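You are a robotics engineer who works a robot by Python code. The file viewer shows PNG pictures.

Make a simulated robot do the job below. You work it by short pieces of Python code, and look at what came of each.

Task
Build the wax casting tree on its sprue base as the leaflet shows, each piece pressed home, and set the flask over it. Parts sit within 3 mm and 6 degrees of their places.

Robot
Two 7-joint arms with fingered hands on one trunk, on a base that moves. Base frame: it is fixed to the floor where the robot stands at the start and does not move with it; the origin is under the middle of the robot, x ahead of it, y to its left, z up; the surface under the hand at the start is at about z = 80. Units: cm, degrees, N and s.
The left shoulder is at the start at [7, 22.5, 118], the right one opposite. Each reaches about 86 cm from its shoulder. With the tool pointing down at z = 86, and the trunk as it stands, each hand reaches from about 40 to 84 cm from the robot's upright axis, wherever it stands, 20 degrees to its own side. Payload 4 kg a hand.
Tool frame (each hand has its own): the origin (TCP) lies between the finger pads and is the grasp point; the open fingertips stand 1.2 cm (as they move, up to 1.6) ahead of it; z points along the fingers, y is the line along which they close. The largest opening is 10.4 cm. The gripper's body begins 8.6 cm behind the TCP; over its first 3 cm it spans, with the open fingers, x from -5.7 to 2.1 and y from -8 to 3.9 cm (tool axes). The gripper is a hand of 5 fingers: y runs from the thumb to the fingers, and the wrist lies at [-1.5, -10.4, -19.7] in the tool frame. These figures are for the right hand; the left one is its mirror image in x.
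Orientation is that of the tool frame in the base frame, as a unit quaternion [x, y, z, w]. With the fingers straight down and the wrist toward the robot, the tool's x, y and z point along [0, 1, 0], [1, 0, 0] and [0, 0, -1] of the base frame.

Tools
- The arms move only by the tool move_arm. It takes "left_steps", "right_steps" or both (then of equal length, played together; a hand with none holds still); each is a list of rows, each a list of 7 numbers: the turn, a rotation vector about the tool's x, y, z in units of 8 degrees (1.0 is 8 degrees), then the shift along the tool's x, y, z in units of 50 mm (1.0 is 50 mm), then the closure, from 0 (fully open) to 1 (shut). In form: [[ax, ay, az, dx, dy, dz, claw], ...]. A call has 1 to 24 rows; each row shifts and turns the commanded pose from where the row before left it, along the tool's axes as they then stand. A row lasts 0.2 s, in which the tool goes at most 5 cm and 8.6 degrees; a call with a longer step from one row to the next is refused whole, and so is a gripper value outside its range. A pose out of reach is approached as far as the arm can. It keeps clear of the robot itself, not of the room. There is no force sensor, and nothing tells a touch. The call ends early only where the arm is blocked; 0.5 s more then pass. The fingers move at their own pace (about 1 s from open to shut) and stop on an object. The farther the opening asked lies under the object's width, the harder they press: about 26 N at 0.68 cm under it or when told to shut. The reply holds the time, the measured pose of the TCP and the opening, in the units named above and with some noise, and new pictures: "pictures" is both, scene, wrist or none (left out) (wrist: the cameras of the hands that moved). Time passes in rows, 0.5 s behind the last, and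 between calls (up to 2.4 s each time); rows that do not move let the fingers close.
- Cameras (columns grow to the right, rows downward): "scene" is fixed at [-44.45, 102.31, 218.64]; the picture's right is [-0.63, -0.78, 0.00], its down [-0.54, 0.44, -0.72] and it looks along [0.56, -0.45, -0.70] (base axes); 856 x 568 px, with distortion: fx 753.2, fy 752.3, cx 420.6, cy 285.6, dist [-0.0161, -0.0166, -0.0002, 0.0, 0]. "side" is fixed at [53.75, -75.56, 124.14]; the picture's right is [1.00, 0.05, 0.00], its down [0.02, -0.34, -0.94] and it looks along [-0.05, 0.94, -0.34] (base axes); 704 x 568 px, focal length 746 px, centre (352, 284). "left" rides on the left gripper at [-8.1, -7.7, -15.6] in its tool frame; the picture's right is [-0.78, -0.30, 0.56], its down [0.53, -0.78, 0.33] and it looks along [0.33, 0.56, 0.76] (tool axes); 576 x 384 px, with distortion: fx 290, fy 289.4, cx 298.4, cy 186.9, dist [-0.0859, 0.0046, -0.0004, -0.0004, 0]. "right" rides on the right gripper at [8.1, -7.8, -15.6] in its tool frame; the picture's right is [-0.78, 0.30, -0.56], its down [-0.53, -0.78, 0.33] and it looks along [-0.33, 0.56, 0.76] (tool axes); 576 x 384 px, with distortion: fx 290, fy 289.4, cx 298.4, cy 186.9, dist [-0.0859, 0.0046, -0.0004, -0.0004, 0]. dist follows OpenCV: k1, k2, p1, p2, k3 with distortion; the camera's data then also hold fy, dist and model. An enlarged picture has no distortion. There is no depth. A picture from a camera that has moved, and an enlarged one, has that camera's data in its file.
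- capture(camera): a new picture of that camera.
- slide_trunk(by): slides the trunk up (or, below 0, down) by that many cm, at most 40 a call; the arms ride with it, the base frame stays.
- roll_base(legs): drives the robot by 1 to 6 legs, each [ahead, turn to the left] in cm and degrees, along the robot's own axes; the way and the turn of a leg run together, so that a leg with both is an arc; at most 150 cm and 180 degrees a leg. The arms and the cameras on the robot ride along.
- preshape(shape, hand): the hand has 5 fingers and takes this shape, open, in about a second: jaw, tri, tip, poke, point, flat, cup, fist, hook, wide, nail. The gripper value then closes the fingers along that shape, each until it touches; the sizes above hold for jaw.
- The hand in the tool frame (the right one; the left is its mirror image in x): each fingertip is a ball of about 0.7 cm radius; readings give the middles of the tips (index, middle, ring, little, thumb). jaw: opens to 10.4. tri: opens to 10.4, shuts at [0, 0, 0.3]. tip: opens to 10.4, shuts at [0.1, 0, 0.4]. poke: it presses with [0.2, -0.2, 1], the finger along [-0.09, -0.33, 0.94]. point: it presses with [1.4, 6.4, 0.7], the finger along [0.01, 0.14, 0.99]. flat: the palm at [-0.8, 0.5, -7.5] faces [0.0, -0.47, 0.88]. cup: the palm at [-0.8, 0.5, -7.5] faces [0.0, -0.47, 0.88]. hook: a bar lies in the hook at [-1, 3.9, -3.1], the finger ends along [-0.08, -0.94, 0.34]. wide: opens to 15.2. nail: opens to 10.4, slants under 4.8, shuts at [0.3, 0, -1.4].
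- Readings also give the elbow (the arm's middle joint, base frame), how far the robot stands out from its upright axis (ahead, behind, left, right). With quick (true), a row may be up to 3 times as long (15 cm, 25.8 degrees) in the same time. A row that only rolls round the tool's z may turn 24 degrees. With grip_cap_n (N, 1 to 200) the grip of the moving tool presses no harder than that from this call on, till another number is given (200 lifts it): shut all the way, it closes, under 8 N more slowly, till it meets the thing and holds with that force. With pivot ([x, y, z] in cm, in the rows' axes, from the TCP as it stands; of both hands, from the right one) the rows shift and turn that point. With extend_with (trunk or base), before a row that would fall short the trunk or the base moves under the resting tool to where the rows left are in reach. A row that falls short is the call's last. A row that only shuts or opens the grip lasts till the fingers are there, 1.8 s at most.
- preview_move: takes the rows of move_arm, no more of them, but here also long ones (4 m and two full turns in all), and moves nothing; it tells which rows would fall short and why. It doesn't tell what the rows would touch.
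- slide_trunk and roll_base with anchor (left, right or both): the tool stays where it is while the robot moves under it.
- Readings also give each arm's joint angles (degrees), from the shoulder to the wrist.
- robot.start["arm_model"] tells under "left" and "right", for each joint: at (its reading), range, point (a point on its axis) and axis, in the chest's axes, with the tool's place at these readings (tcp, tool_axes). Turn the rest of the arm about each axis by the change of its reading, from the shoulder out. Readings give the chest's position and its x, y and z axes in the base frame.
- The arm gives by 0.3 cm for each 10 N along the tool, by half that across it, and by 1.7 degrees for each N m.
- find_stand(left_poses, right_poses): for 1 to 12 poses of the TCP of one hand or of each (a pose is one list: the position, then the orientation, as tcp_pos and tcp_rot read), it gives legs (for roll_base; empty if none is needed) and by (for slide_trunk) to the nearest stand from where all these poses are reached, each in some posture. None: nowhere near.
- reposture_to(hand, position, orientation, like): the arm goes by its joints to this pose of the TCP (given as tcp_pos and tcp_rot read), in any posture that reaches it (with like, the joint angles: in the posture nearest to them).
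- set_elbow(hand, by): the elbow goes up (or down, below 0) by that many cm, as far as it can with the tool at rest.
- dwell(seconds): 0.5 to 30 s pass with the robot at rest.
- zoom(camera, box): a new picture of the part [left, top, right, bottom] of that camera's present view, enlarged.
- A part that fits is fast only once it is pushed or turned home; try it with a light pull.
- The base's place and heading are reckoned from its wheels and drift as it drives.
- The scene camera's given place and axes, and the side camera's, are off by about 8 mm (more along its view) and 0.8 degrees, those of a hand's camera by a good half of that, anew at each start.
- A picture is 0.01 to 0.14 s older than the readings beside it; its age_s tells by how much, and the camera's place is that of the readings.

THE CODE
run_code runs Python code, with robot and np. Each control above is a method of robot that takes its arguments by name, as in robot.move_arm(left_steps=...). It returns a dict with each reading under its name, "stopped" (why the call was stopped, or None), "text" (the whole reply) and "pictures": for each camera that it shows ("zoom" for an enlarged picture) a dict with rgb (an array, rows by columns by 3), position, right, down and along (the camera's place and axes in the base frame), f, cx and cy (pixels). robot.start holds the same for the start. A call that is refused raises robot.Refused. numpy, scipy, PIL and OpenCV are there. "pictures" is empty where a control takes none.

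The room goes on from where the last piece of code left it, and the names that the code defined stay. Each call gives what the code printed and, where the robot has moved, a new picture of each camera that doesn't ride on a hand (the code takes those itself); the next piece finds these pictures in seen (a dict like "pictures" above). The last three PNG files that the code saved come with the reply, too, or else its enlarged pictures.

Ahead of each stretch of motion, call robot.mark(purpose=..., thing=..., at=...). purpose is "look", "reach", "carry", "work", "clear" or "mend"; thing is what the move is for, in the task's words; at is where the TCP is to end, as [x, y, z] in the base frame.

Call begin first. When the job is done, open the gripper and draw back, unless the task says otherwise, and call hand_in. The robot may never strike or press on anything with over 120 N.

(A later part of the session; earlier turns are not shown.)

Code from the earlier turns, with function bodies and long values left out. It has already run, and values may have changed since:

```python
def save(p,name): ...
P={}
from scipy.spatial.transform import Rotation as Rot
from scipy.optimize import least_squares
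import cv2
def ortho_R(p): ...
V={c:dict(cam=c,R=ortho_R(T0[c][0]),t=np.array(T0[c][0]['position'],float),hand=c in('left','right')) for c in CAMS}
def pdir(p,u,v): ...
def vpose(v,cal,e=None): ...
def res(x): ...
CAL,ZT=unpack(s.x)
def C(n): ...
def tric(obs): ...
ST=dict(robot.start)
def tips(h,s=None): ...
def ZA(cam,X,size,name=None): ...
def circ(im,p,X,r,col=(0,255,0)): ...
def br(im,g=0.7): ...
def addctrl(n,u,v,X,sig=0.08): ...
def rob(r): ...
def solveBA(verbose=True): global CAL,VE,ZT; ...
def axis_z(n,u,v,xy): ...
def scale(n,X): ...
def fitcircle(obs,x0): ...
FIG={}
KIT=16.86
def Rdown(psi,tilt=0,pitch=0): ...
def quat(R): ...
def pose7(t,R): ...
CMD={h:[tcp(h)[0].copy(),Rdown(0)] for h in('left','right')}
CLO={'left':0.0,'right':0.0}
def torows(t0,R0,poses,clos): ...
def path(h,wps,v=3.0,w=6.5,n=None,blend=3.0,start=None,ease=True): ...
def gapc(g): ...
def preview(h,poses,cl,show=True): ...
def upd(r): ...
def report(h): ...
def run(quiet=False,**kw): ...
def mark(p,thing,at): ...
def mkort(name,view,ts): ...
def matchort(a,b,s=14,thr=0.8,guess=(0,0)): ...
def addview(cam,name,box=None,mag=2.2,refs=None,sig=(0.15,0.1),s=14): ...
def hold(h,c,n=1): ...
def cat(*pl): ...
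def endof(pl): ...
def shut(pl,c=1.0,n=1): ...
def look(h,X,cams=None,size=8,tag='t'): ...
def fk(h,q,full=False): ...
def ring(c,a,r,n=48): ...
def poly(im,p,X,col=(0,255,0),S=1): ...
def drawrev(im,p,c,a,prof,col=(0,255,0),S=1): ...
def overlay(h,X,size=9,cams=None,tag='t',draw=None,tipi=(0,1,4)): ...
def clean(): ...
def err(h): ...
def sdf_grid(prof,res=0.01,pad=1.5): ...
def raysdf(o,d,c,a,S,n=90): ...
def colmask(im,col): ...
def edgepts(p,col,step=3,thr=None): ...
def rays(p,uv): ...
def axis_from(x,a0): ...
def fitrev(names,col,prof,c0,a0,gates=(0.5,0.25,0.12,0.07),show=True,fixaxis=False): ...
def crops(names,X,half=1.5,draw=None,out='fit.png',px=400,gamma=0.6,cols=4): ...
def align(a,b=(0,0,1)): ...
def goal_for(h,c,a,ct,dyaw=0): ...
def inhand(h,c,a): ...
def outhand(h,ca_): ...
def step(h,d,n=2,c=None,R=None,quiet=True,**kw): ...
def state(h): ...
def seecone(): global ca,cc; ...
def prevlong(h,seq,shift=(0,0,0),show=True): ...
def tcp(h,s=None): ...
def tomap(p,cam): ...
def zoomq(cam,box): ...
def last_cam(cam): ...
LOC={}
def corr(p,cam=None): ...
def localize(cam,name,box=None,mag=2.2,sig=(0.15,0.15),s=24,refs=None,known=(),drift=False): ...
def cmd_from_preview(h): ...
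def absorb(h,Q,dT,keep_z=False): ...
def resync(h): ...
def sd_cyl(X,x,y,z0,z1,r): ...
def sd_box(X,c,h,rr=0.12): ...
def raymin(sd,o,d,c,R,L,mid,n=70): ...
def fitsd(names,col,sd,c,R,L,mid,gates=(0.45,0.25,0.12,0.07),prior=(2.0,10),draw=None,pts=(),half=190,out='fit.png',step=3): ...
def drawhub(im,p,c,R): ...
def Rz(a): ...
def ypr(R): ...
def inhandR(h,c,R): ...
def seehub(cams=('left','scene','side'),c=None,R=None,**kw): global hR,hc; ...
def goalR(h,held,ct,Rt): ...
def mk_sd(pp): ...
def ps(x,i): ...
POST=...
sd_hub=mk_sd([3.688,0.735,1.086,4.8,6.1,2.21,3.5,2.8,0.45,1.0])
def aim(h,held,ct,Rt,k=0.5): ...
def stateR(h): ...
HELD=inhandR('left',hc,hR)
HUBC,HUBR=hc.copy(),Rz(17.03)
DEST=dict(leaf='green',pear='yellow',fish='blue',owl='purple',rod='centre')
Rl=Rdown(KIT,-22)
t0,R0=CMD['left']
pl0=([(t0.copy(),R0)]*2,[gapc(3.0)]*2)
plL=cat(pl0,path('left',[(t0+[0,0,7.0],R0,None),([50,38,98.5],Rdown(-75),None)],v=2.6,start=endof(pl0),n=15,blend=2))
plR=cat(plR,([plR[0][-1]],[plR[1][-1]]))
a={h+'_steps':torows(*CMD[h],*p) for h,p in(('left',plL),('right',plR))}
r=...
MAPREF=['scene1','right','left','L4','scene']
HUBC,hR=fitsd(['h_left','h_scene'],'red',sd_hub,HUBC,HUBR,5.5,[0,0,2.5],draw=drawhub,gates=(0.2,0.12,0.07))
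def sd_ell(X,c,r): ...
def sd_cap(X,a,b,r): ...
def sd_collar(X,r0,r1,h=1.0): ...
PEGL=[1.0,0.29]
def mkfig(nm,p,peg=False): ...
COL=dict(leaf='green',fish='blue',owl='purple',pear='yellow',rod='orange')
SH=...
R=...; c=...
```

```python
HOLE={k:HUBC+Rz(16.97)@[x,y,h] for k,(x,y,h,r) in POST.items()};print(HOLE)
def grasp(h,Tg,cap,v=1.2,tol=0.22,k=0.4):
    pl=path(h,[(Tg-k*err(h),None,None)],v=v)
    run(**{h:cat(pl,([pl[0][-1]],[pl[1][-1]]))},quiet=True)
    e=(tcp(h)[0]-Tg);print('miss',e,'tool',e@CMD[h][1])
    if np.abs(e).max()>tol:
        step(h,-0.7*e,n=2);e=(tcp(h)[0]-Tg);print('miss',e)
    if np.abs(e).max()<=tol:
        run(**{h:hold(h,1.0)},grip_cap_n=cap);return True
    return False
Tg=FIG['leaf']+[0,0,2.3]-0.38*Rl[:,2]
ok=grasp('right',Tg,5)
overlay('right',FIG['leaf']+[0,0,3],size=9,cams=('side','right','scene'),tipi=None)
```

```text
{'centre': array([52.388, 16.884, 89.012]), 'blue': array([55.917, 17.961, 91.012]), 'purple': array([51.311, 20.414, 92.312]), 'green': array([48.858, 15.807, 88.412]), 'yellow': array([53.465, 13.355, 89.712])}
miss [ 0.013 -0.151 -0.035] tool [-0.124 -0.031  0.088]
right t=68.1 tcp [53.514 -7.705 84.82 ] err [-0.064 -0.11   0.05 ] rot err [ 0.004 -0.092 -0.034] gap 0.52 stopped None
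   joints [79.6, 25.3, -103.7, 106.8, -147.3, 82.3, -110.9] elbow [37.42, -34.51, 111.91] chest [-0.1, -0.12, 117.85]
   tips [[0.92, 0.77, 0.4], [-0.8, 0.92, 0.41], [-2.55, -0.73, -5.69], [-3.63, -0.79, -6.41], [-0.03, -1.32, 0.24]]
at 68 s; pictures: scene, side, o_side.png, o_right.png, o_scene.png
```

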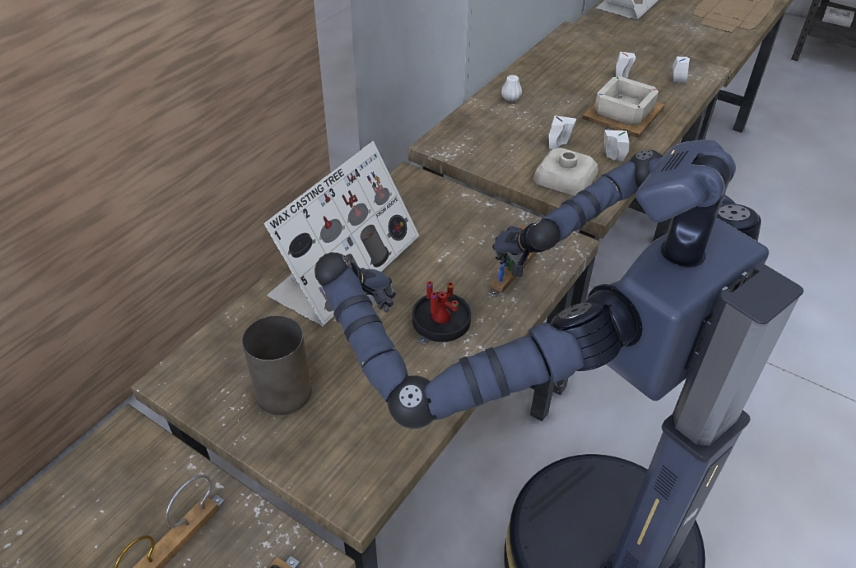

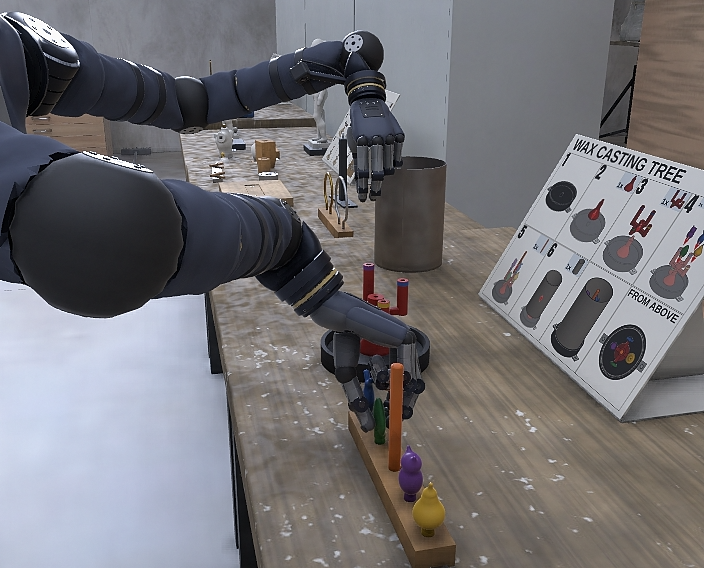

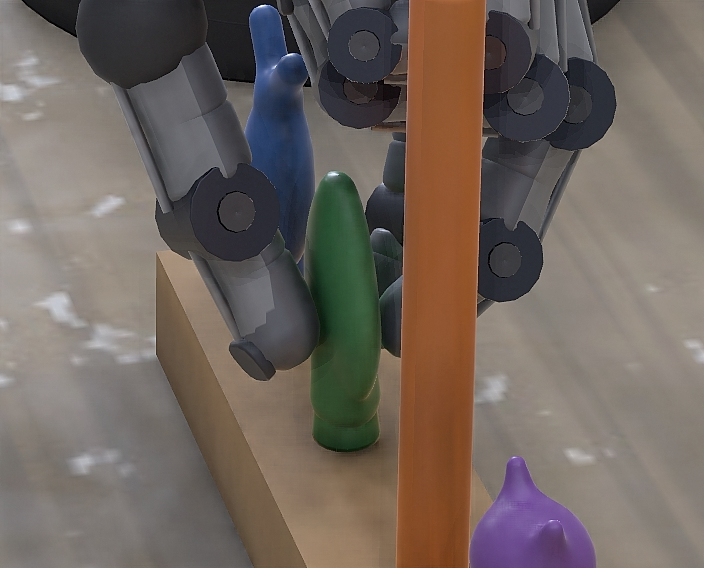

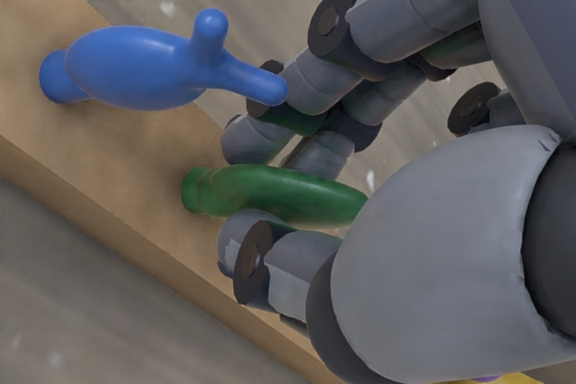

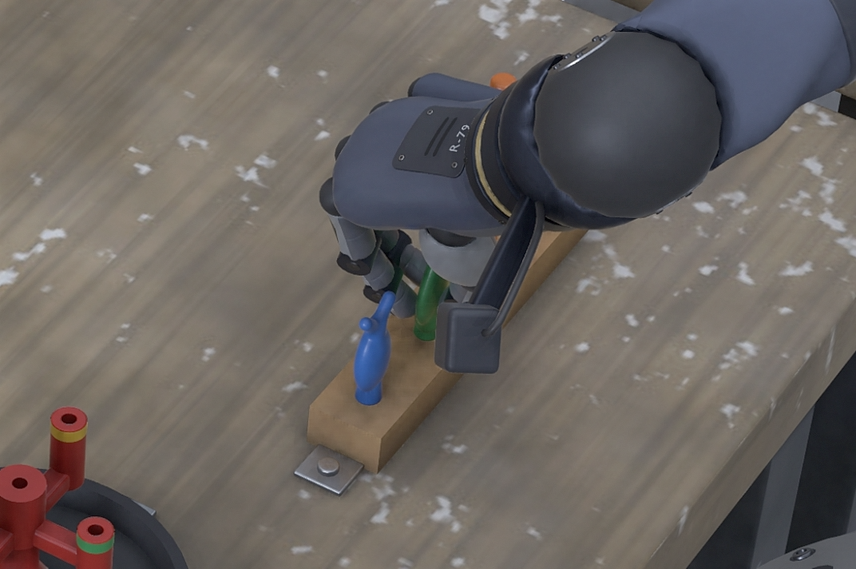

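```python
def carry(nm,hover=2.1,up=None,h='right'):
    global HELD
    HELD=inhandR(h,FIG[nm],Rz(KIT))
    T,R=goalR(h,HELD,HOLE[DEST[nm]]+[0,0,hover],Rz(KIT))
    t0=CMD[h][0];top=max(T[2]+1.5,t0[2]+(up or 0))
    mark('carry',NAME[nm],T-[0,0,hover])
    a=path(h,[(t0+[0,0,1.6],None,None)],n=3,ease=False)
    b=path(h,[([t0[0],t0[1],top],None,None),([T[0],T[1],top],R,None),(T,R,None)],v=2.6,blend=1.5,start=endof(a))
    pl=cat(a,b,([b[0][-1]],[1.0]));print(len(pl[0]))
    return run(**{h:pl})
NAME=dict(leaf='green leaf wax pattern',pear='yellow pear wax pattern',fish='blue fish wax pattern',owl='purple owl wax pattern',rod='orange wax rod')
def drawfig(im,p,c,R):
    drawrev(im,p,c,R[:,2],[(0,0.575),(-PEGL[0],0.2)],(0,255,255))
def seefig(nm,c,R,cams=('side','left','right','scene'),gates=(0.4,0.2,0.12,0.07),prior=(2.0,4),out='fit.png'):
    global fc,fR
    rod=nm=='rod';mid=[0,0,5.0 if rod else 2.0]
    for cam in cams:ZA(cam,c+R@mid,14 if rod else 8,'t_'+cam)
    fc,fR=fitsd(['t_'+k for k in cams],COL[nm],mkfig(nm,SH[nm],True),c,R,7 if rod else 3.6,mid,gates=gates,prior=prior,draw=drawfig,step=2,out=out,half=280 if rod else 190)
    tip=fc-PEGL[0]*fR[:,2];print(nm,fc,ypr(fR),'shoulder off',fc-HOLE[DEST[nm]],'tip off',tip-HOLE[DEST[nm]])
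r=carry('leaf',up=8)
c,R=stateR('right')
for cam in ('side','left','right','scene'):ZA(cam,c+[0,0,-0.5],5,'p_'+cam)
crops(['p_side','p_left','p_right','p_scene'],c+[0,0,-0.7],2.2,lambda im,p:(drawfig(im,p,c,R),drawrev(im,p,HOLE['green'],[0,0,1],[(0,0.31),(0,0.75)])),out='o0.png',gamma=0.7)
```

```text
21
right t=72.5 tcp [48.906 15.91  93.1  ] err [ 0.076  0.067 -0.039] rot err [ 0. -0. -0.] gap 0.44 stopped None
   joints [85.0, -14.1, -96.6, 80.8, -134.7, 95.7, -108.4] elbow [38.64, -12.18, 115.51] chest [-0.23, -0.17, 118.3]
   tips [[0.9, 0.72, 0.49], [-0.87, 0.87, 0.43], [-2.56, -0.47, -6.36], [-3.67, -0.54, -6.97], [-0.03, -1.32, 0.24]]
t=72.5 part [48.934 15.875 90.473] yaw 16.86 lean x -0.00 y -0.00 err [ 0.076  0.067 -0.039] gap 0.44
at 73 s; pictures: scene, side, o0.png
```

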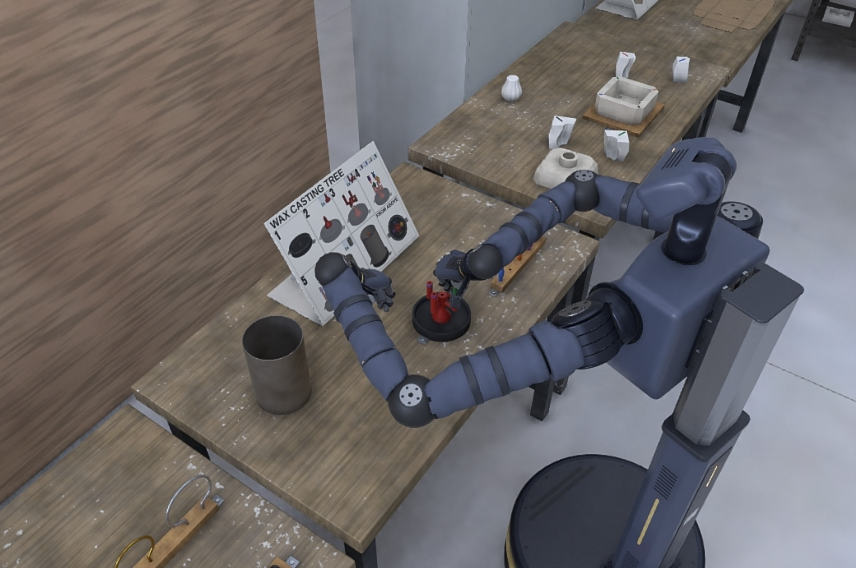

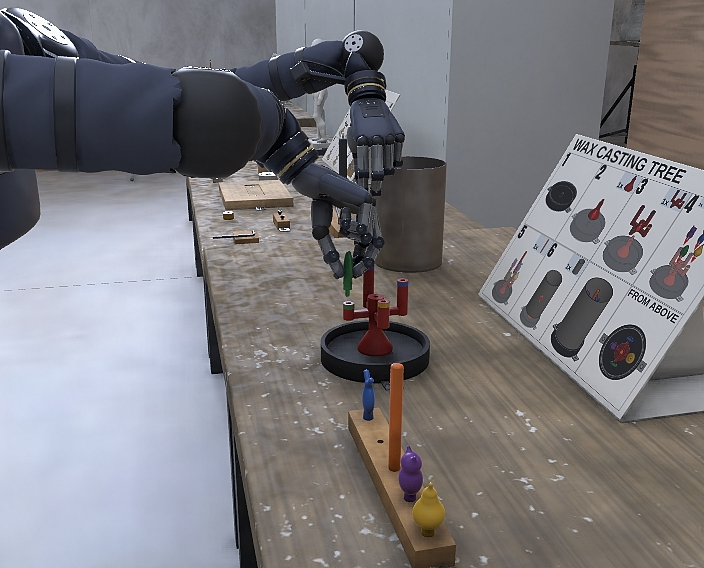

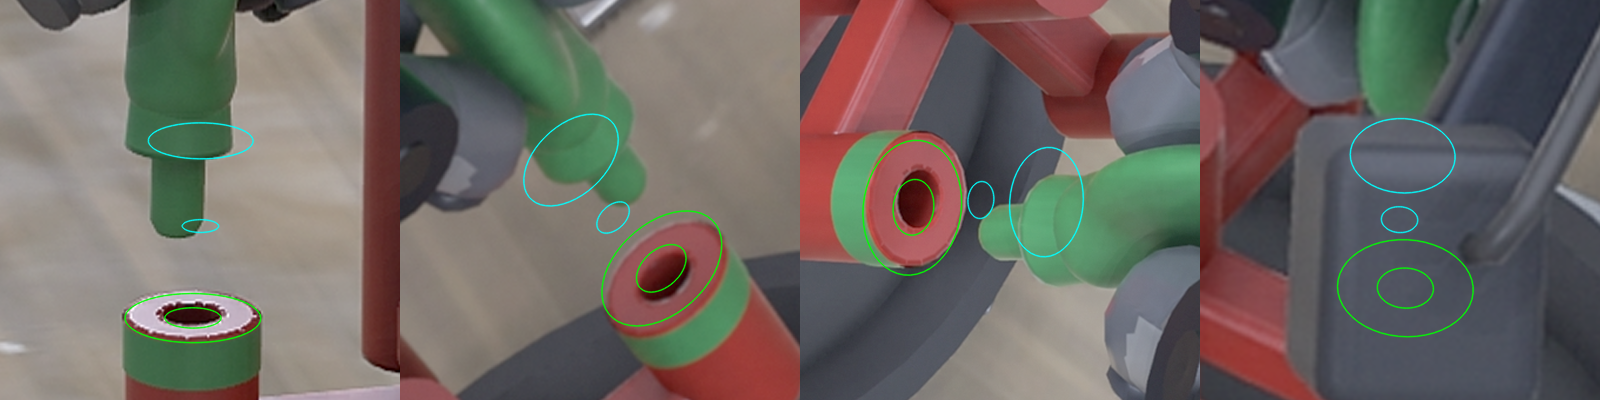

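```python
HUBR=Rz(16.97);PEGL=[1.03,0.285]
def lock(cam,name=None,sig=(0.1,0.1)):
    p=ZA(cam,HUBC+[0,0,2.5],11,'lk_'+cam);name=name or 'K_'+cam
    LOC.pop(name,None)
    v=dict(cam=cam,R=ortho_R(p),t=np.array(p['position'],float),e=np.zeros(6));LOC[name]=v
    uv=edgepts(p,'red',step=3);D=np.array([pdir(p,*x) for x in uv]);mid=np.array([0,0,2.5]);sg=np.r_[np.radians([sig[0]]*3),[sig[1]]*3]
    def ev(e,k):
        R,t=vpose(v,CAL,e);d=D[k]@R.T;return raymin(sd_hub,np.tile(t,(len(d),1)),d,HUBC,HUBR,5.5,mid)
    e=np.zeros(6)
    for g in (0.3,0.18,0.1,0.06):
        k=abs(ev(e,slice(None)))<g;f=lambda e:np.concatenate([ev(e,k),0.05*e/sg])
        s=least_squares(f,e,loss='cauchy',f_scale=g/3,x_scale=sg,jac=lambda x:np.stack([(f(x+d)-f(x-d))/(2*d.sum()) for d in np.diag([0.0004]*3+[0.01]*3)],1),max_nfev=8);e=s.x
    v['e']=e;print('lock',cam,k.sum(),'of',len(k),'rms %.3f'%ev(e,k).std(),np.degrees(e[:3]),e[3:])
def sd_foot(X): return np.minimum(sd_collar(X,0.57,0.5),sd_cyl(X,0,0,-PEGL[0]+0.08,0.1,PEGL[1]-0.08)-0.08)
def refine(nm,c,R,cams):
    o=[];d=[];sdf=(lambda X:np.minimum(sd_cyl(X,0,0,0,2,0.585),sd_cyl(X,0,0,-PEGL[0]+0.08,0.1,PEGL[1]-0.08)-0.08)) if nm=='rod' else sd_foot
    full=mkfig(nm,SH[nm],True);cnt=[]
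    for cam in cams:
        p=P['p_'+cam];uv=edgepts(p,COL[nm],step=2)
        if not len(uv):cnt.append(0);continue
        oo,dd=rays(p,uv)
        # keep rays whose outline point belongs to peg or collar
        oL=(oo-c)@R;dL=dd@R;t=(-oL*dL).sum(1)[:,None]+np.linspace(-5,5,200)[None];X=oL[:,None]+t[...,None]*dL[:,None]
        vf=full(X);j=vf.argmin(1);Xb=X[np.arange(len(X)),j];k=(Xb[:,2]<0.3)&(abs(vf.min(1))<0.15)
        o.append(oo[k]);d.append(dd[k]);cnt.append(int(k.sum()))
    o=np.concatenate(o);d=np.concatenate(d);x=np.zeros(3)
    for g in (0.15,0.06):
        ev=lambda x,k:raymin(sdf,o[k],d[k],c+x,R,1.5,np.array([0,0,-0.3]));k=abs(ev(x,slice(None)))<g
        f=lambda x:np.concatenate([ev(x,k),0.1*x])
        x=least_squares(f,x,loss='cauchy',f_scale=g/3,jac=lambda x:np.stack([(f(x+e)-f(x-e))/0.01 for e in np.eye(3)*0.005],1),max_nfev=8).x
    print('  foot fit',cnt,k.sum(),'rms %.3f'%ev(x,k).std(),'shift',x);return c+x
def measure(nm,c,R,cams=('side','left','right'),foot=True,gates=(0.4,0.2,0.12,0.07),locks=('left','right')):
    global fc,fR,HELD
    for h in locks:
        if h in cams:lock(h)
    seefig(nm,c,R,cams,gates=gates)
    for cam in cams:ZA(cam,fc+[0,0,-0.5],4.5,'p_'+cam)
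    if foot:fc=refine(nm,fc,fR,cams)
    tip=fc-PEGL[0]*fR[:,2];print('=>',ypr(fR),'shoulder off',fc-HOLE[DEST[nm]],'tip off',tip-HOLE[DEST[nm]])
    crops(['p_'+k for k in cams],fc+[0,0,-0.6],2.0,lambda im,p:(drawfig(im,p,fc,fR),drawrev(im,p,HOLE[DEST[nm]],[0,0,1],[(0,0.31),(0,POST[DEST[nm]][3])])),out='o0.png',gamma=0.7)
    HELD=inhandR('right',fc,fR)
measure('leaf',c+[-0.24,0,0],R)
```

```text
lock left 293 of 513 rms 0.018 [ 0.021 -0.102  0.002] [-0.022 -0.182 -0.034]
lock right 336 of 573 rms 0.014 [-0.002  0.012 -0.017] [-0.079 -0.062 -0.057]
   t_side 246 of 430 rms 0.027 mean -0.007
   t_left 174 of 492 rms 0.033 mean -0.010
   t_right 173 of 440 rms 0.033 mean -0.009
leaf [48.716 15.554 90.487] yaw 23.67 lean x 1.19 y 4.07 shoulder off [-0.142 -0.254  2.075] tip off [-0.163 -0.327  1.048]
  foot fit [70, 55, 105] 230 rms 0.018 shift [-0.002 -0.003  0.052]
=> yaw 23.67 lean x 1.19 y 4.07 shoulder off [-0.144 -0.257  2.127] tip off [-0.165 -0.33   1.1  ]
at 73 s; pictures: fit.png, o0.png
```

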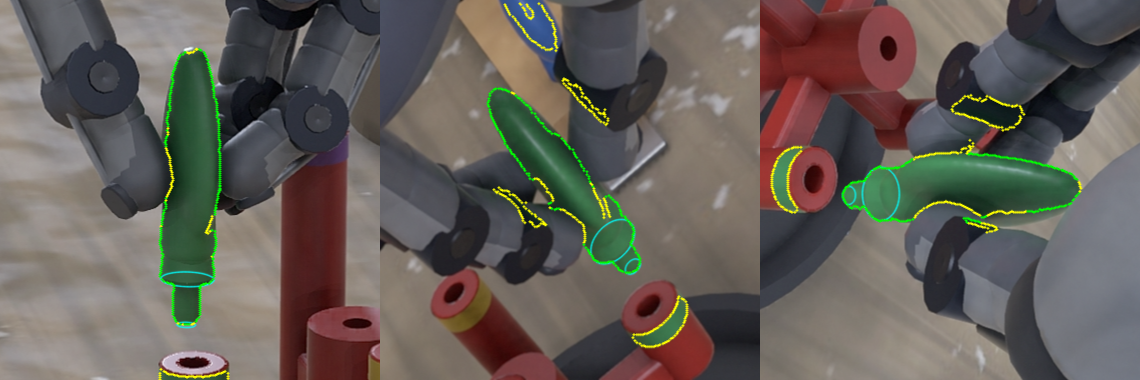

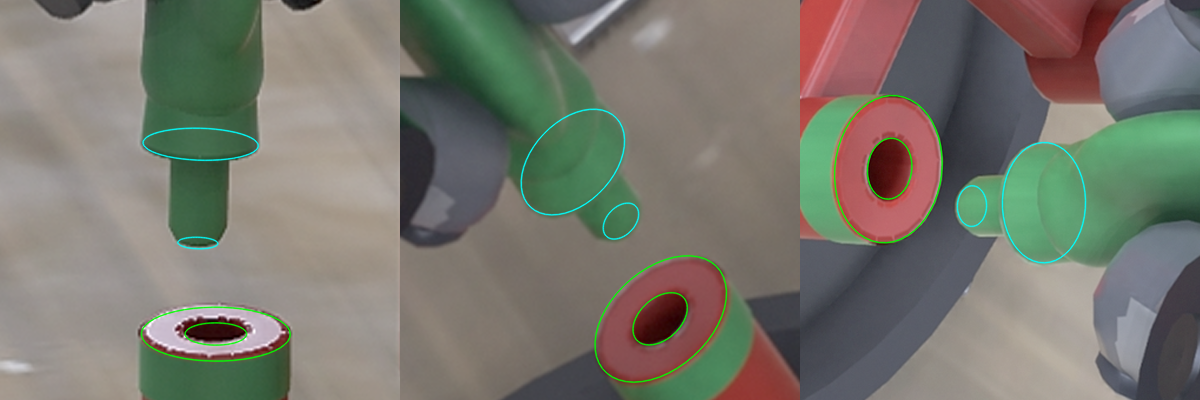

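```python
_mkfig=mkfig
def smin(a,b,k): h=np.clip(0.5+0.5*(b-a)/k,0,1);return b+(a-b)*h-k*h*(1-h)
def mkfig(nm,p,peg=False):
    if nm!='leaf':return _mkfig(nm,p,peg)
    def sd(X):
        d=[sd_collar(X,p[0],p[1]),smin(sd_ell(X,[0,0,p[2]],p[3:6]),sd_ell(X,[0,0,p[6]],p[7:10]),0.1)]
        if peg:d.append(sd_cyl(X,0,0,-PEGL[0],0.1,PEGL[1]))
        return np.min(d,0)
    return sd
_colmask=colmask
def colmask(im,col):
    f=cv2.GaussianBlur(im.astype(np.float32),(0,0),0.8)+4;r,g,b=f[...,0],f[...,1],f[...,2];s=r+g+b
    if col=='green':return (g-np.maximum(r,b))/s,0.035
    if col=='blue':return (b-r)/s,0.15
    return _colmask(im,col)
def jointfit(nm,p0,sets,gates=(0.3,0.18,0.1,0.06)):
    RYS=[]
    for names,c,R,free,peg in sets:
        rr=[rays(P[n],edgepts(P[n],COL[nm],step=3)) for n in names];RYS.append((np.concatenate([r[0] for r in rr]),np.concatenate([r[1] for r in rr])))
    p0=np.array(p0,float);n=len(p0);x=np.zeros(n+6*len(sets));mid=np.array([0,0,2.2])
    def ps(x,i): y=x[n+6*i:n+6*i+6];return sets[i][1]+y[:3],Rot.from_rotvec(y[3:]).as_matrix()@sets[i][2]
    W=np.concatenate([[0.05]*n]+[([0.02]*3+[0.02]*3) if s[3] else ([1]*3+[30]*3) for s in sets])
    for g in gates:
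        ev=lambda x,i,k:raymin(mkfig(nm,p0+x[:n],sets[i][4]),RYS[i][0][k],RYS[i][1][k],*ps(x,i),3.6,mid,n=50)
        K=[abs(ev(x,i,slice(None)))<g for i in range(len(sets))]
        f=lambda x:np.concatenate([ev(x,i,K[i]) for i in range(len(sets))]+[x*W])
        x=least_squares(f,x,loss='cauchy',f_scale=g/3,jac=lambda x:np.stack([(f(x+e)-f(x-e))/(2*e.sum()) for e in np.eye(len(x))*0.004],1),max_nfev=6).x
    print(p0+x[:n]);[print(K[i].sum(),'rms %.3f'%ev(x,i,K[i]).std(),ps(x,i)[0],ypr(ps(x,i)[1])) for i in range(len(sets))]
    return p0+x[:n],[ps(x,i) for i in range(len(sets))]
ZA('scene',fc+[0,0,2],8,'t_scene')
SH['leaf'],po=jointfit('leaf',[0.575,0.5,2.2,0.45,1.3,1.8,3.2,0.42,0.85,2.0],[(['s_rack1','c_rack','r_rack','f_leaf_side','f_leaf_right','f_leaf_scene'],FIG['leaf'],Rz(KIT),False,False),(['t_side','t_left','t_right','t_scene'],fc,fR,True,True)])
c,R=fitsd(['f_leaf_side','f_leaf_scene','f_leaf_right','r_rack'],'green',mkfig('leaf',SH['leaf']),FIG['leaf'],Rz(KIT),3.2,[0,0,2.5],gates=(0.15,0.06),out='fit0.png');print(c,ypr(R))
c,R=fitsd(['t_side','t_left','t_right','t_scene'],'green',mkfig('leaf',SH['leaf'],True),*po[1],3.6,[0,0,2],gates=(0.15,0.06));print(c,ypr(R))
```

```text
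[0.57  0.593 2.686 0.483 1.39  2.059 3.369 0.479 0.873 1.805]
743 rms 0.018 [53.525 -7.781 82.215] yaw 16.87 lean x 0.12 y 0.01
460 rms 0.022 [48.714 15.549 90.498] yaw 21.27 lean x 1.05 y 3.49
   f_leaf_side 196 of 225 rms 0.016 mean -0.002
   f_leaf_scene 68 of 101 rms 0.019 mean -0.001
   f_leaf_right 161 of 166 rms 0.014 mean 0.002
   r_rack 45 of 46 rms 0.025 mean -0.016
[53.524 -7.782 82.217] yaw 16.92 lean x 0.15 y 0.04
   t_side 157 of 255 rms 0.019 mean 0.003
   t_left 122 of 268 rms 0.019 mean -0.004
   t_right 153 of 289 rms 0.022 mean -0.004
   t_scene 18 of 53 rms 0.015 mean 0.002
[48.714 15.55  90.497] yaw 21.25 lean x 1.04 y 3.47
at 73 s; pictures: fit0.png, fit.png
```

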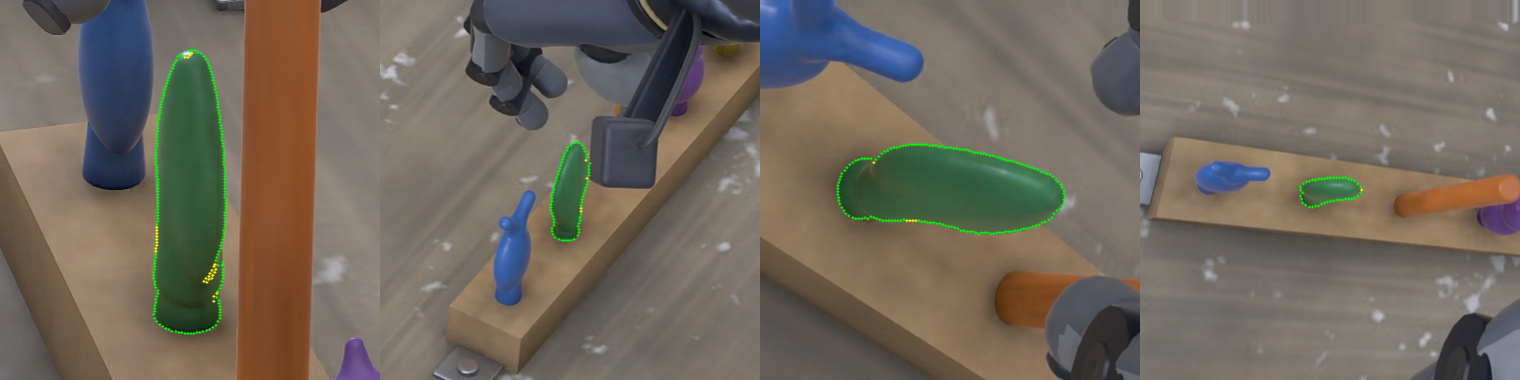

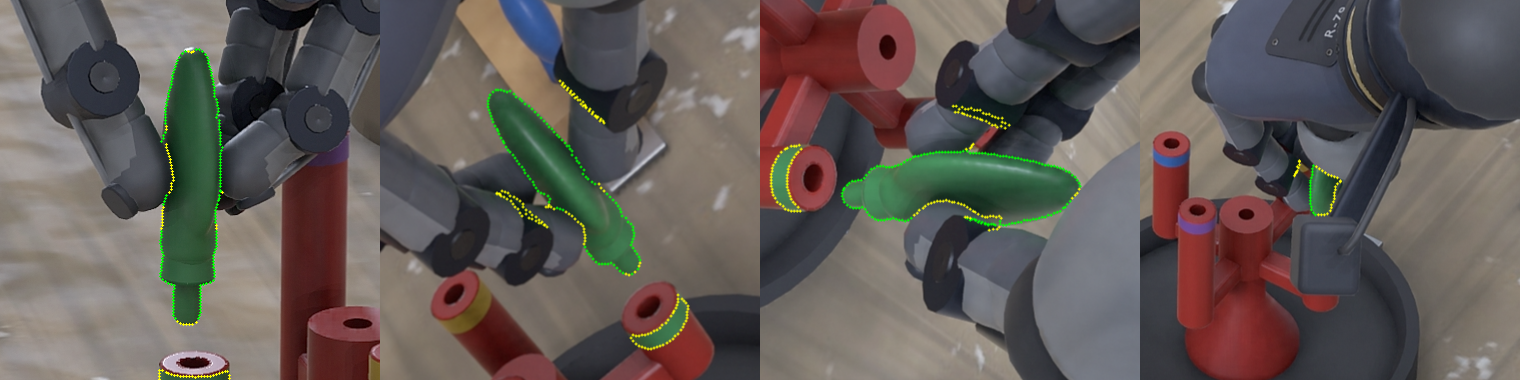

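```python
fR=R;fc=refine('leaf',c,R,('side','left','right'));HELD=inhandR('right',fc,fR)
def to(nm,dz,n=3,k=0.5,h='right',**kw):
    T,R=aim(h,HELD,HOLE[DEST[nm]]+[0,0,dz],Rz(16.9),k)
    pl=path(h,[(T,R,None)],n=n,ease=False)
    run(**{h:cat(pl,([pl[0][-1]],[pl[1][-1]]))},quiet=True,**kw);return stateR(h)
c,R=to('leaf',1.35)
measure('leaf',c,R,gates=(0.3,0.15,0.07))
```

```text
foot fit [72, 58, 104] 234 rms 0.019 shift [ 0.    -0.01   0.037]
t=73.4 part [48.86  15.871 89.674] yaw 16.78 lean x 0.11 y 0.15 err [ 0.044  0.104 -0.108] gap 0.44
lock left 274 of 524 rms 0.019 [ 0.142 -0.032  0.006] [ 0.019 -0.259  0.011]
lock right 311 of 559 rms 0.015 [-0.011  0.002  0.021] [-0.089 -0.075  0.032]
   t_side 254 of 379 rms 0.024 mean -0.002
   t_left 212 of 410 rms 0.023 mean -0.007
   t_right 241 of 434 rms 0.026 mean -0.005
leaf [48.719 15.844 89.724] yaw 16.70 lean x 0.16 y 0.31 shoulder off [-0.139  0.037  1.312] tip off [-0.142  0.031  0.282]
  foot fit [67, 58, 107] 232 rms 0.024 shift [ 0.002 -0.015  0.02 ]
=> yaw 16.70 lean x 0.16 y 0.31 shoulder off [-0.137  0.021  1.332] tip off [-0.14   0.016  0.302]
at 73 s; pictures: scene, side, fit.png, o0.png
```

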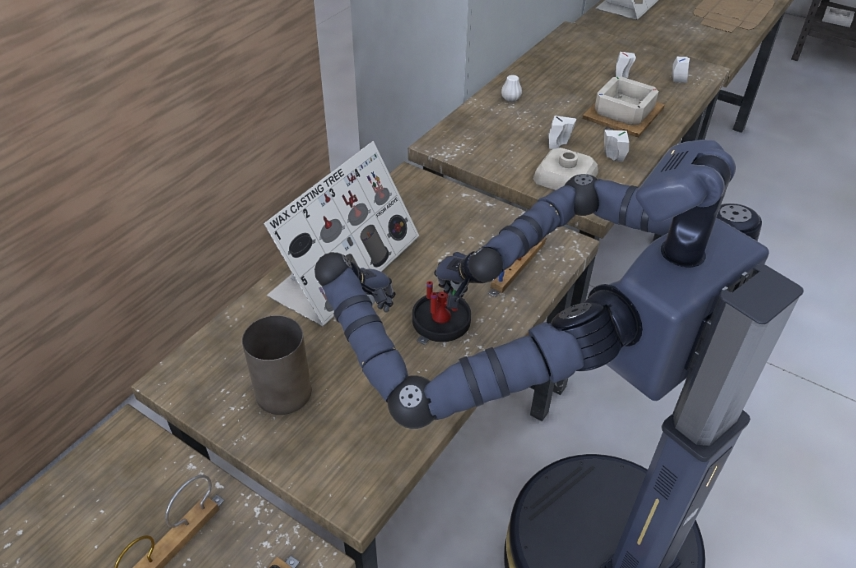

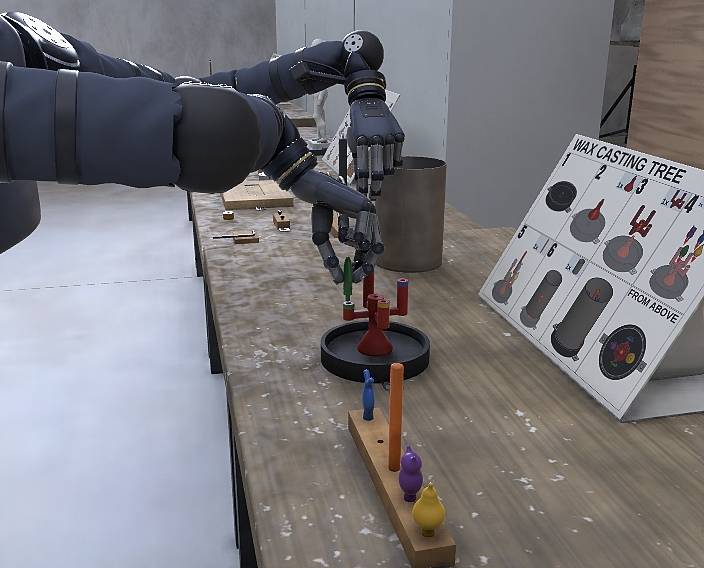

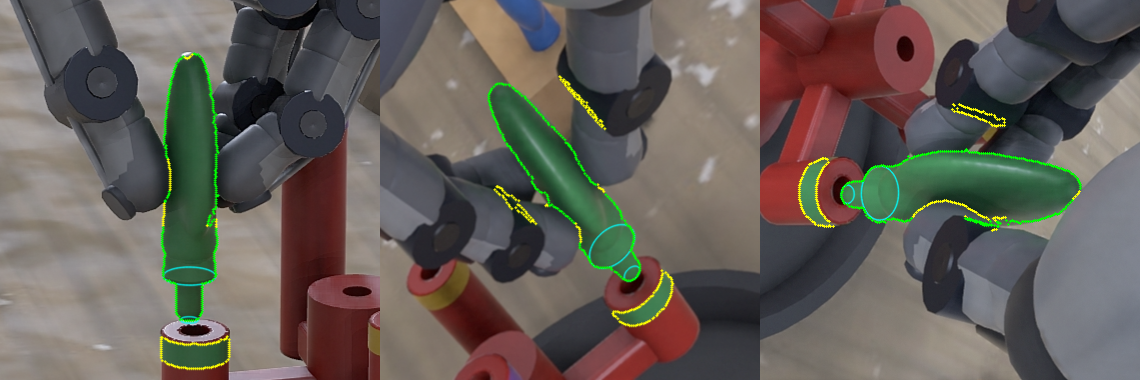

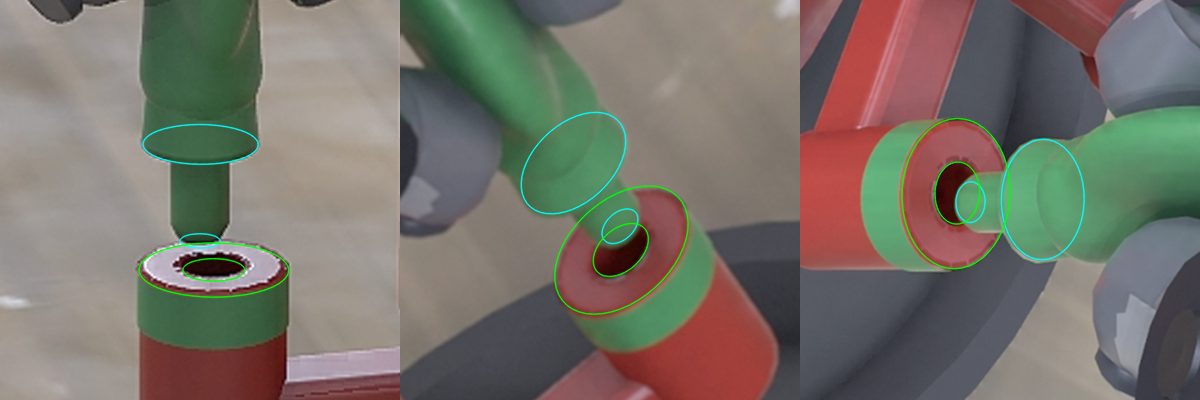

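```python
def tipoff(nm): return fc-PEGL[0]*fR[:,2]-HOLE[DEST[nm]]
def enter(nm,depth=0.45,tries=3):
    for i in range(tries):
        o=tipoff(nm)
        if np.linalg.norm(o[:2])<0.075:break
        step('right',[-0.9*o[0],-0.9*o[1],min(0,0.12-o[2])],n=2)
        measure(nm,*outhand('right',HELD),gates=(0.25,0.12,0.07))
    o=tipoff(nm)
    if np.linalg.norm(o[:2])<0.11:
        step('right',[-0.5*o[0],-0.5*o[1],-o[2]-depth],n=3);c,R=stateR('right')
        measure(nm,c,R,gates=(0.35,0.15,0.07));return True
    return False
print(enter('leaf'))
```

```text
lock left 276 of 531 rms 0.019 [ 0.116 -0.018  0.001] [ 0.011 -0.23   0.02 ]
lock right 304 of 549 rms 0.016 [0.016 0.012 0.   ] [ 0.039 -0.036 -0.037]
   t_side 245 of 380 rms 0.023 mean 0.001
   t_left 208 of 408 rms 0.023 mean -0.006
   t_right 240 of 424 rms 0.026 mean -0.005
leaf [48.852 15.817 89.452] yaw 16.78 lean x 0.18 y 0.40 shoulder off [-0.006  0.01   1.04 ] tip off [-0.009  0.002  0.01 ]
  foot fit [67, 59, 107] 233 rms 0.024 shift [ 0.002 -0.008  0.027]
=> yaw 16.78 lean x 0.18 y 0.40 shoulder off [-0.004  0.001  1.068] tip off [-0.007 -0.006  0.038]
t=75.1 part [48.994 15.718 89.11 ] yaw 16.78 lean x 0.18 y 0.40 err [0.134 0.074 0.001] gap 0.42
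lock left 256 of 493 rms 0.019 [ 0.022 -0.032  0.007] [ 0.003 -0.184 -0.024]
lock right 278 of 550 rms 0.015 [ 0.023  0.003 -0.027] [-0.087 -0.006 -0.028]
   t_side 232 of 359 rms 0.021 mean -0.001
   t_left 205 of 412 rms 0.023 mean -0.002
   t_right 231 of 425 rms 0.026 mean -0.001
leaf [48.904 15.816 88.978] yaw 17.06 lean x 2.49 y -1.17 shoulder off [0.046 0.009 0.566] tip off [ 0.001  0.03  -0.463]
  foot fit [61, 60, 110] 183 rms 0.032 shift [-0.006 -0.005 -0.009]
=> yaw 17.06 lean x 2.49 y -1.17 shoulder off [0.039 0.004 0.557] tip off [-0.005  0.026 -0.472]
True
at 75 s; pictures: scene, side, fit.png, o0.png
```

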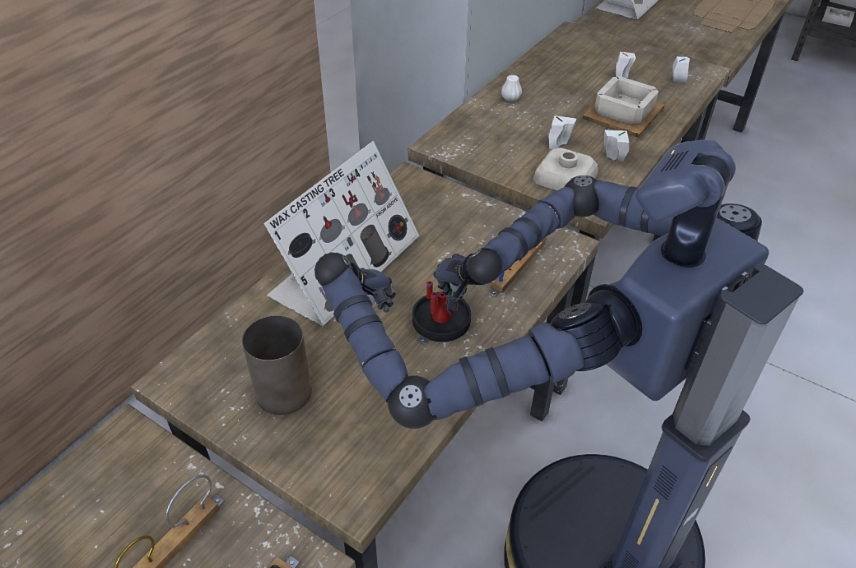

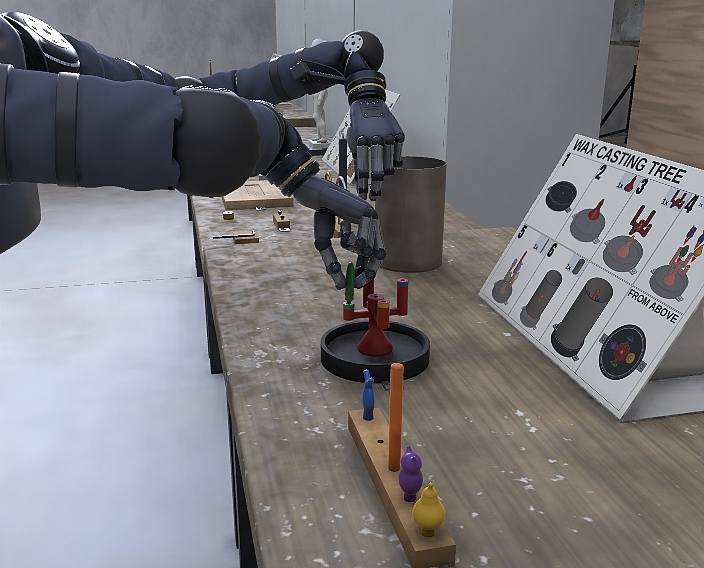

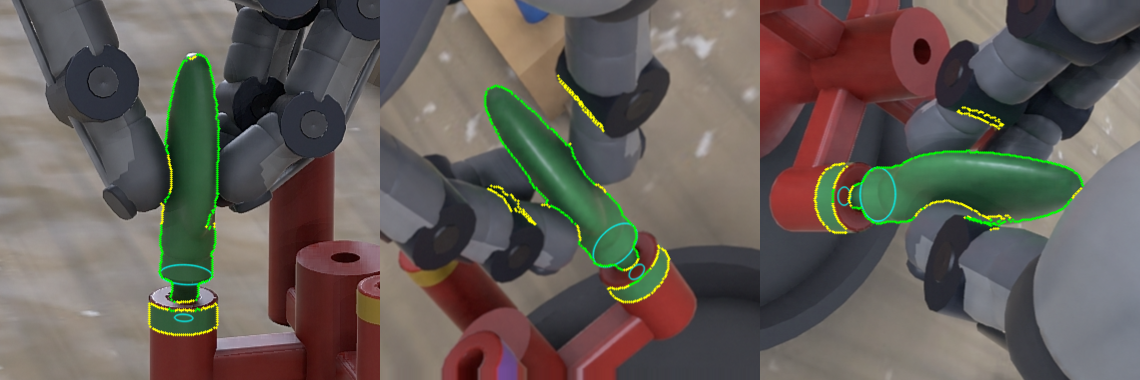

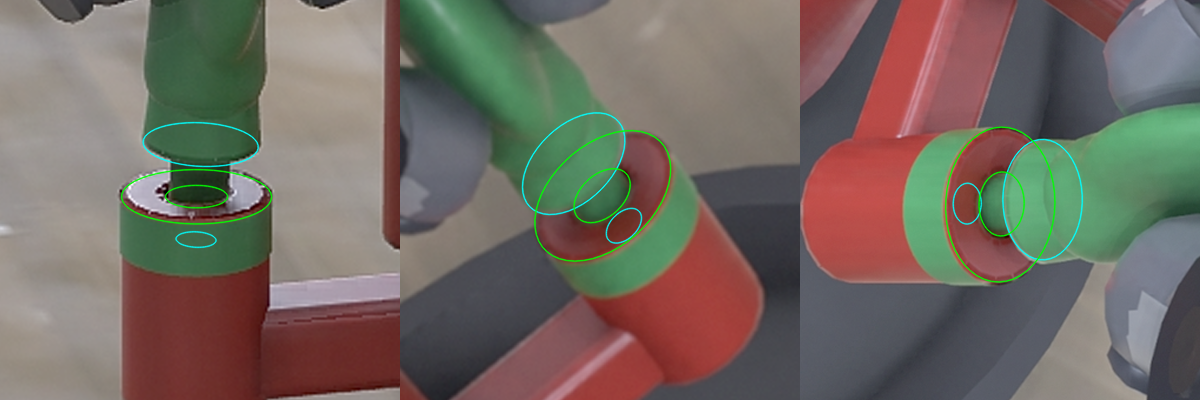

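```python
def press(nm,gh,over=0.5,cap=11):
    o=fc+gh*fR[:,2]-HOLE[DEST[nm]];dz=(fc-HOLE[DEST[nm]])[2]
    mark('work',NAME[nm],tcp('right')[0]-[0,0,dz])
    t0=CMD['right'][0];d=np.array([-0.9*o[0],-0.9*o[1],0])
    a=path('right',[(t0+d+[0,0,-0.15],None,None)],n=1,ease=False)
    b=path('right',[(t0+d+[0,0,-dz-over],None,None)],n=5,ease=False,start=endof(a))
    run(right=cat(a,b),quiet=True,grip_cap_n=cap);stateR('right');print(ST['right_fingertips'])
    measure(nm,HOLE[DEST[nm]]+[0,0,0.05],Rz(16.9),foot=False,gates=(0.35,0.15,0.07))
press('leaf',2.3)
```

```text
t=76.5 part [48.726 15.863 88.298] yaw 17.08 lean x 2.33 y -1.19 err [0.08  0.087 0.388] gap 0.28
[[0.96, 0.67, 0.4], [-0.76, 0.93, 0.36], [-2.49, -0.4, -6.5], [-3.73, -0.58, -7.01], [-0.15, -1.21, 0.26]]
lock left 254 of 499 rms 0.019 [0.07  0.066 0.007] [-0.006 -0.203 -0.114]
lock right 268 of 560 rms 0.015 [-0.003  0.323 -0.016] [-0.011 -0.069 -0.186]
   t_side 220 of 348 rms 0.023 mean -0.002
   t_left 199 of 407 rms 0.024 mean -0.003
   t_right 209 of 425 rms 0.026 mean -0.002
leaf [48.831 15.854 88.422] yaw 19.49 lean x 0.09 y 0.05 shoulder off [-0.028  0.047  0.01 ] tip off [-0.029  0.046 -1.02 ]
=> yaw 19.49 lean x 0.09 y 0.05 shoulder off [-0.028  0.047  0.01 ] tip off [-0.029  0.046 -1.02 ]
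at 77 s; pictures: scene, side, fit.png, o0.png
```

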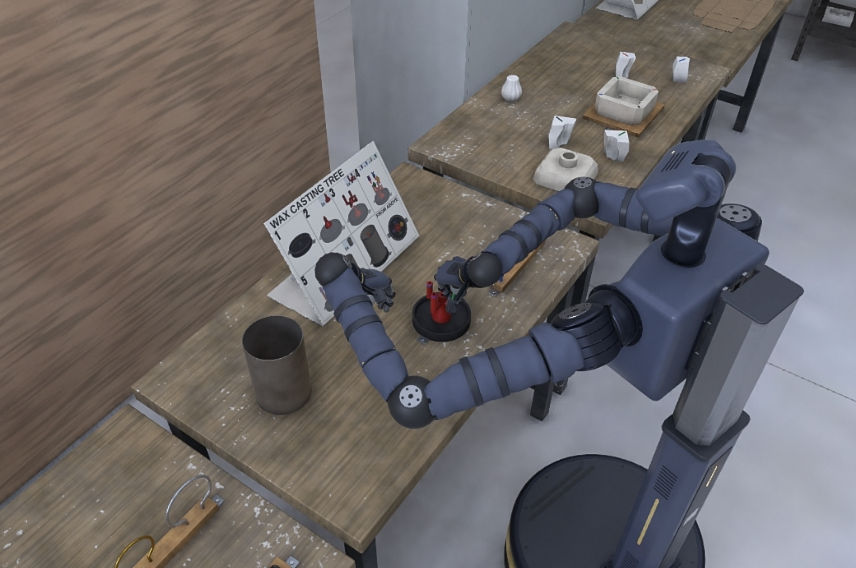

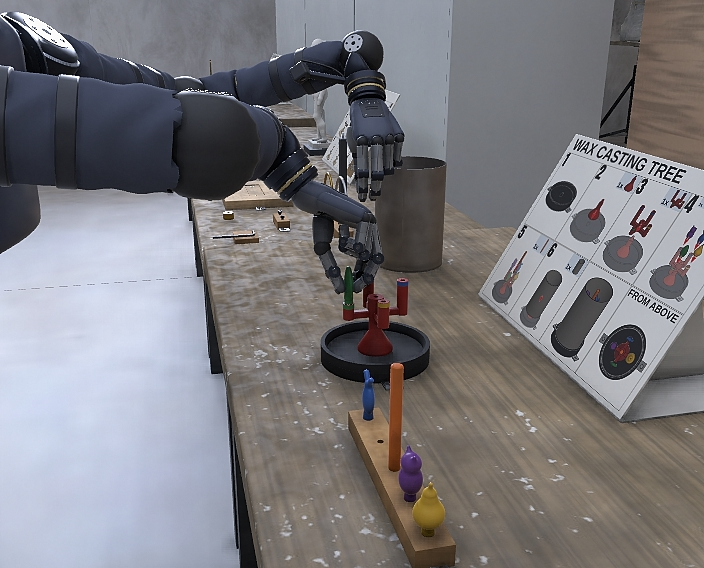

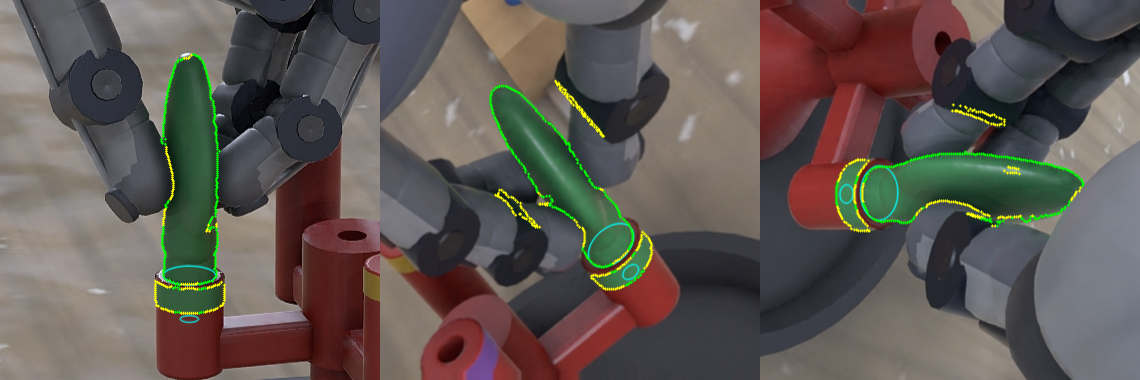

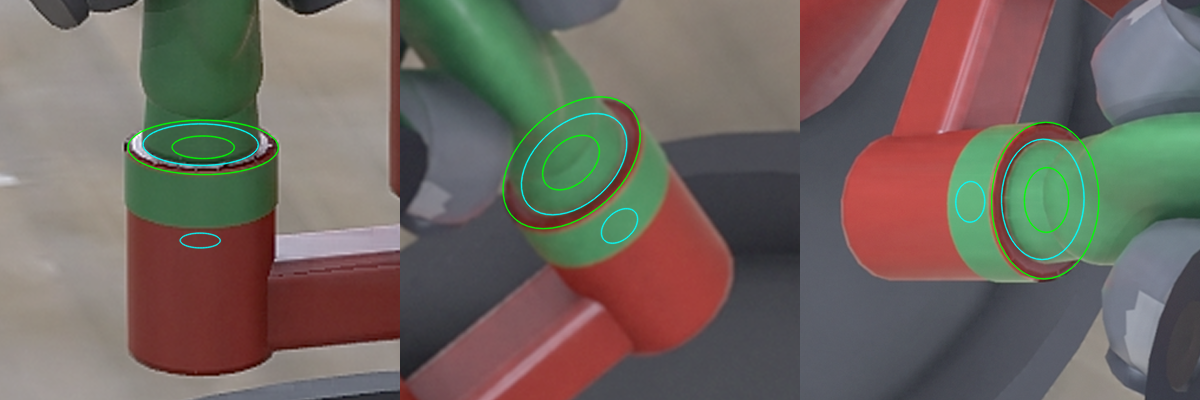

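```python
def pull(nm,back=0.4,up=0.55):
    step('right',[0,0,back],n=2)
    step('right',[0,0,up],n=3,grip_cap_n=2);stateR('right')
    measure(nm,HOLE[DEST[nm]]+[0,0,0.15],Rz(17.5),foot=False,gates=(0.45,0.25,0.12,0.07))
pull('leaf')
```

```text
t=78.2 part [48.906 15.721 88.734] yaw 19.53 lean x 0.41 y 0.10 err [ 0.169 -0.044 -0.252] gap 0.25
lock left 257 of 538 rms 0.019 [ 0.111 -0.1   -0.   ] [-0.301 -0.157 -0.092]
lock right 274 of 573 rms 0.016 [ 0.013 -0.012 -0.079] [-0.023 -0.095 -0.041]
   t_side 225 of 348 rms 0.028 mean 0.006
   t_left 194 of 388 rms 0.023 mean -0.004
   t_right 220 of 413 rms 0.023 mean 0.001
leaf [48.845 15.824 88.424] yaw 18.77 lean x 0.15 y 0.12 shoulder off [-0.013  0.017  0.012] tip off [-0.016  0.015 -1.018]
=> yaw 18.77 lean x 0.15 y 0.12 shoulder off [-0.013  0.017  0.012] tip off [-0.016  0.015 -1.018]
at 78 s; pictures: scene, side, fit.png, o0.png
```

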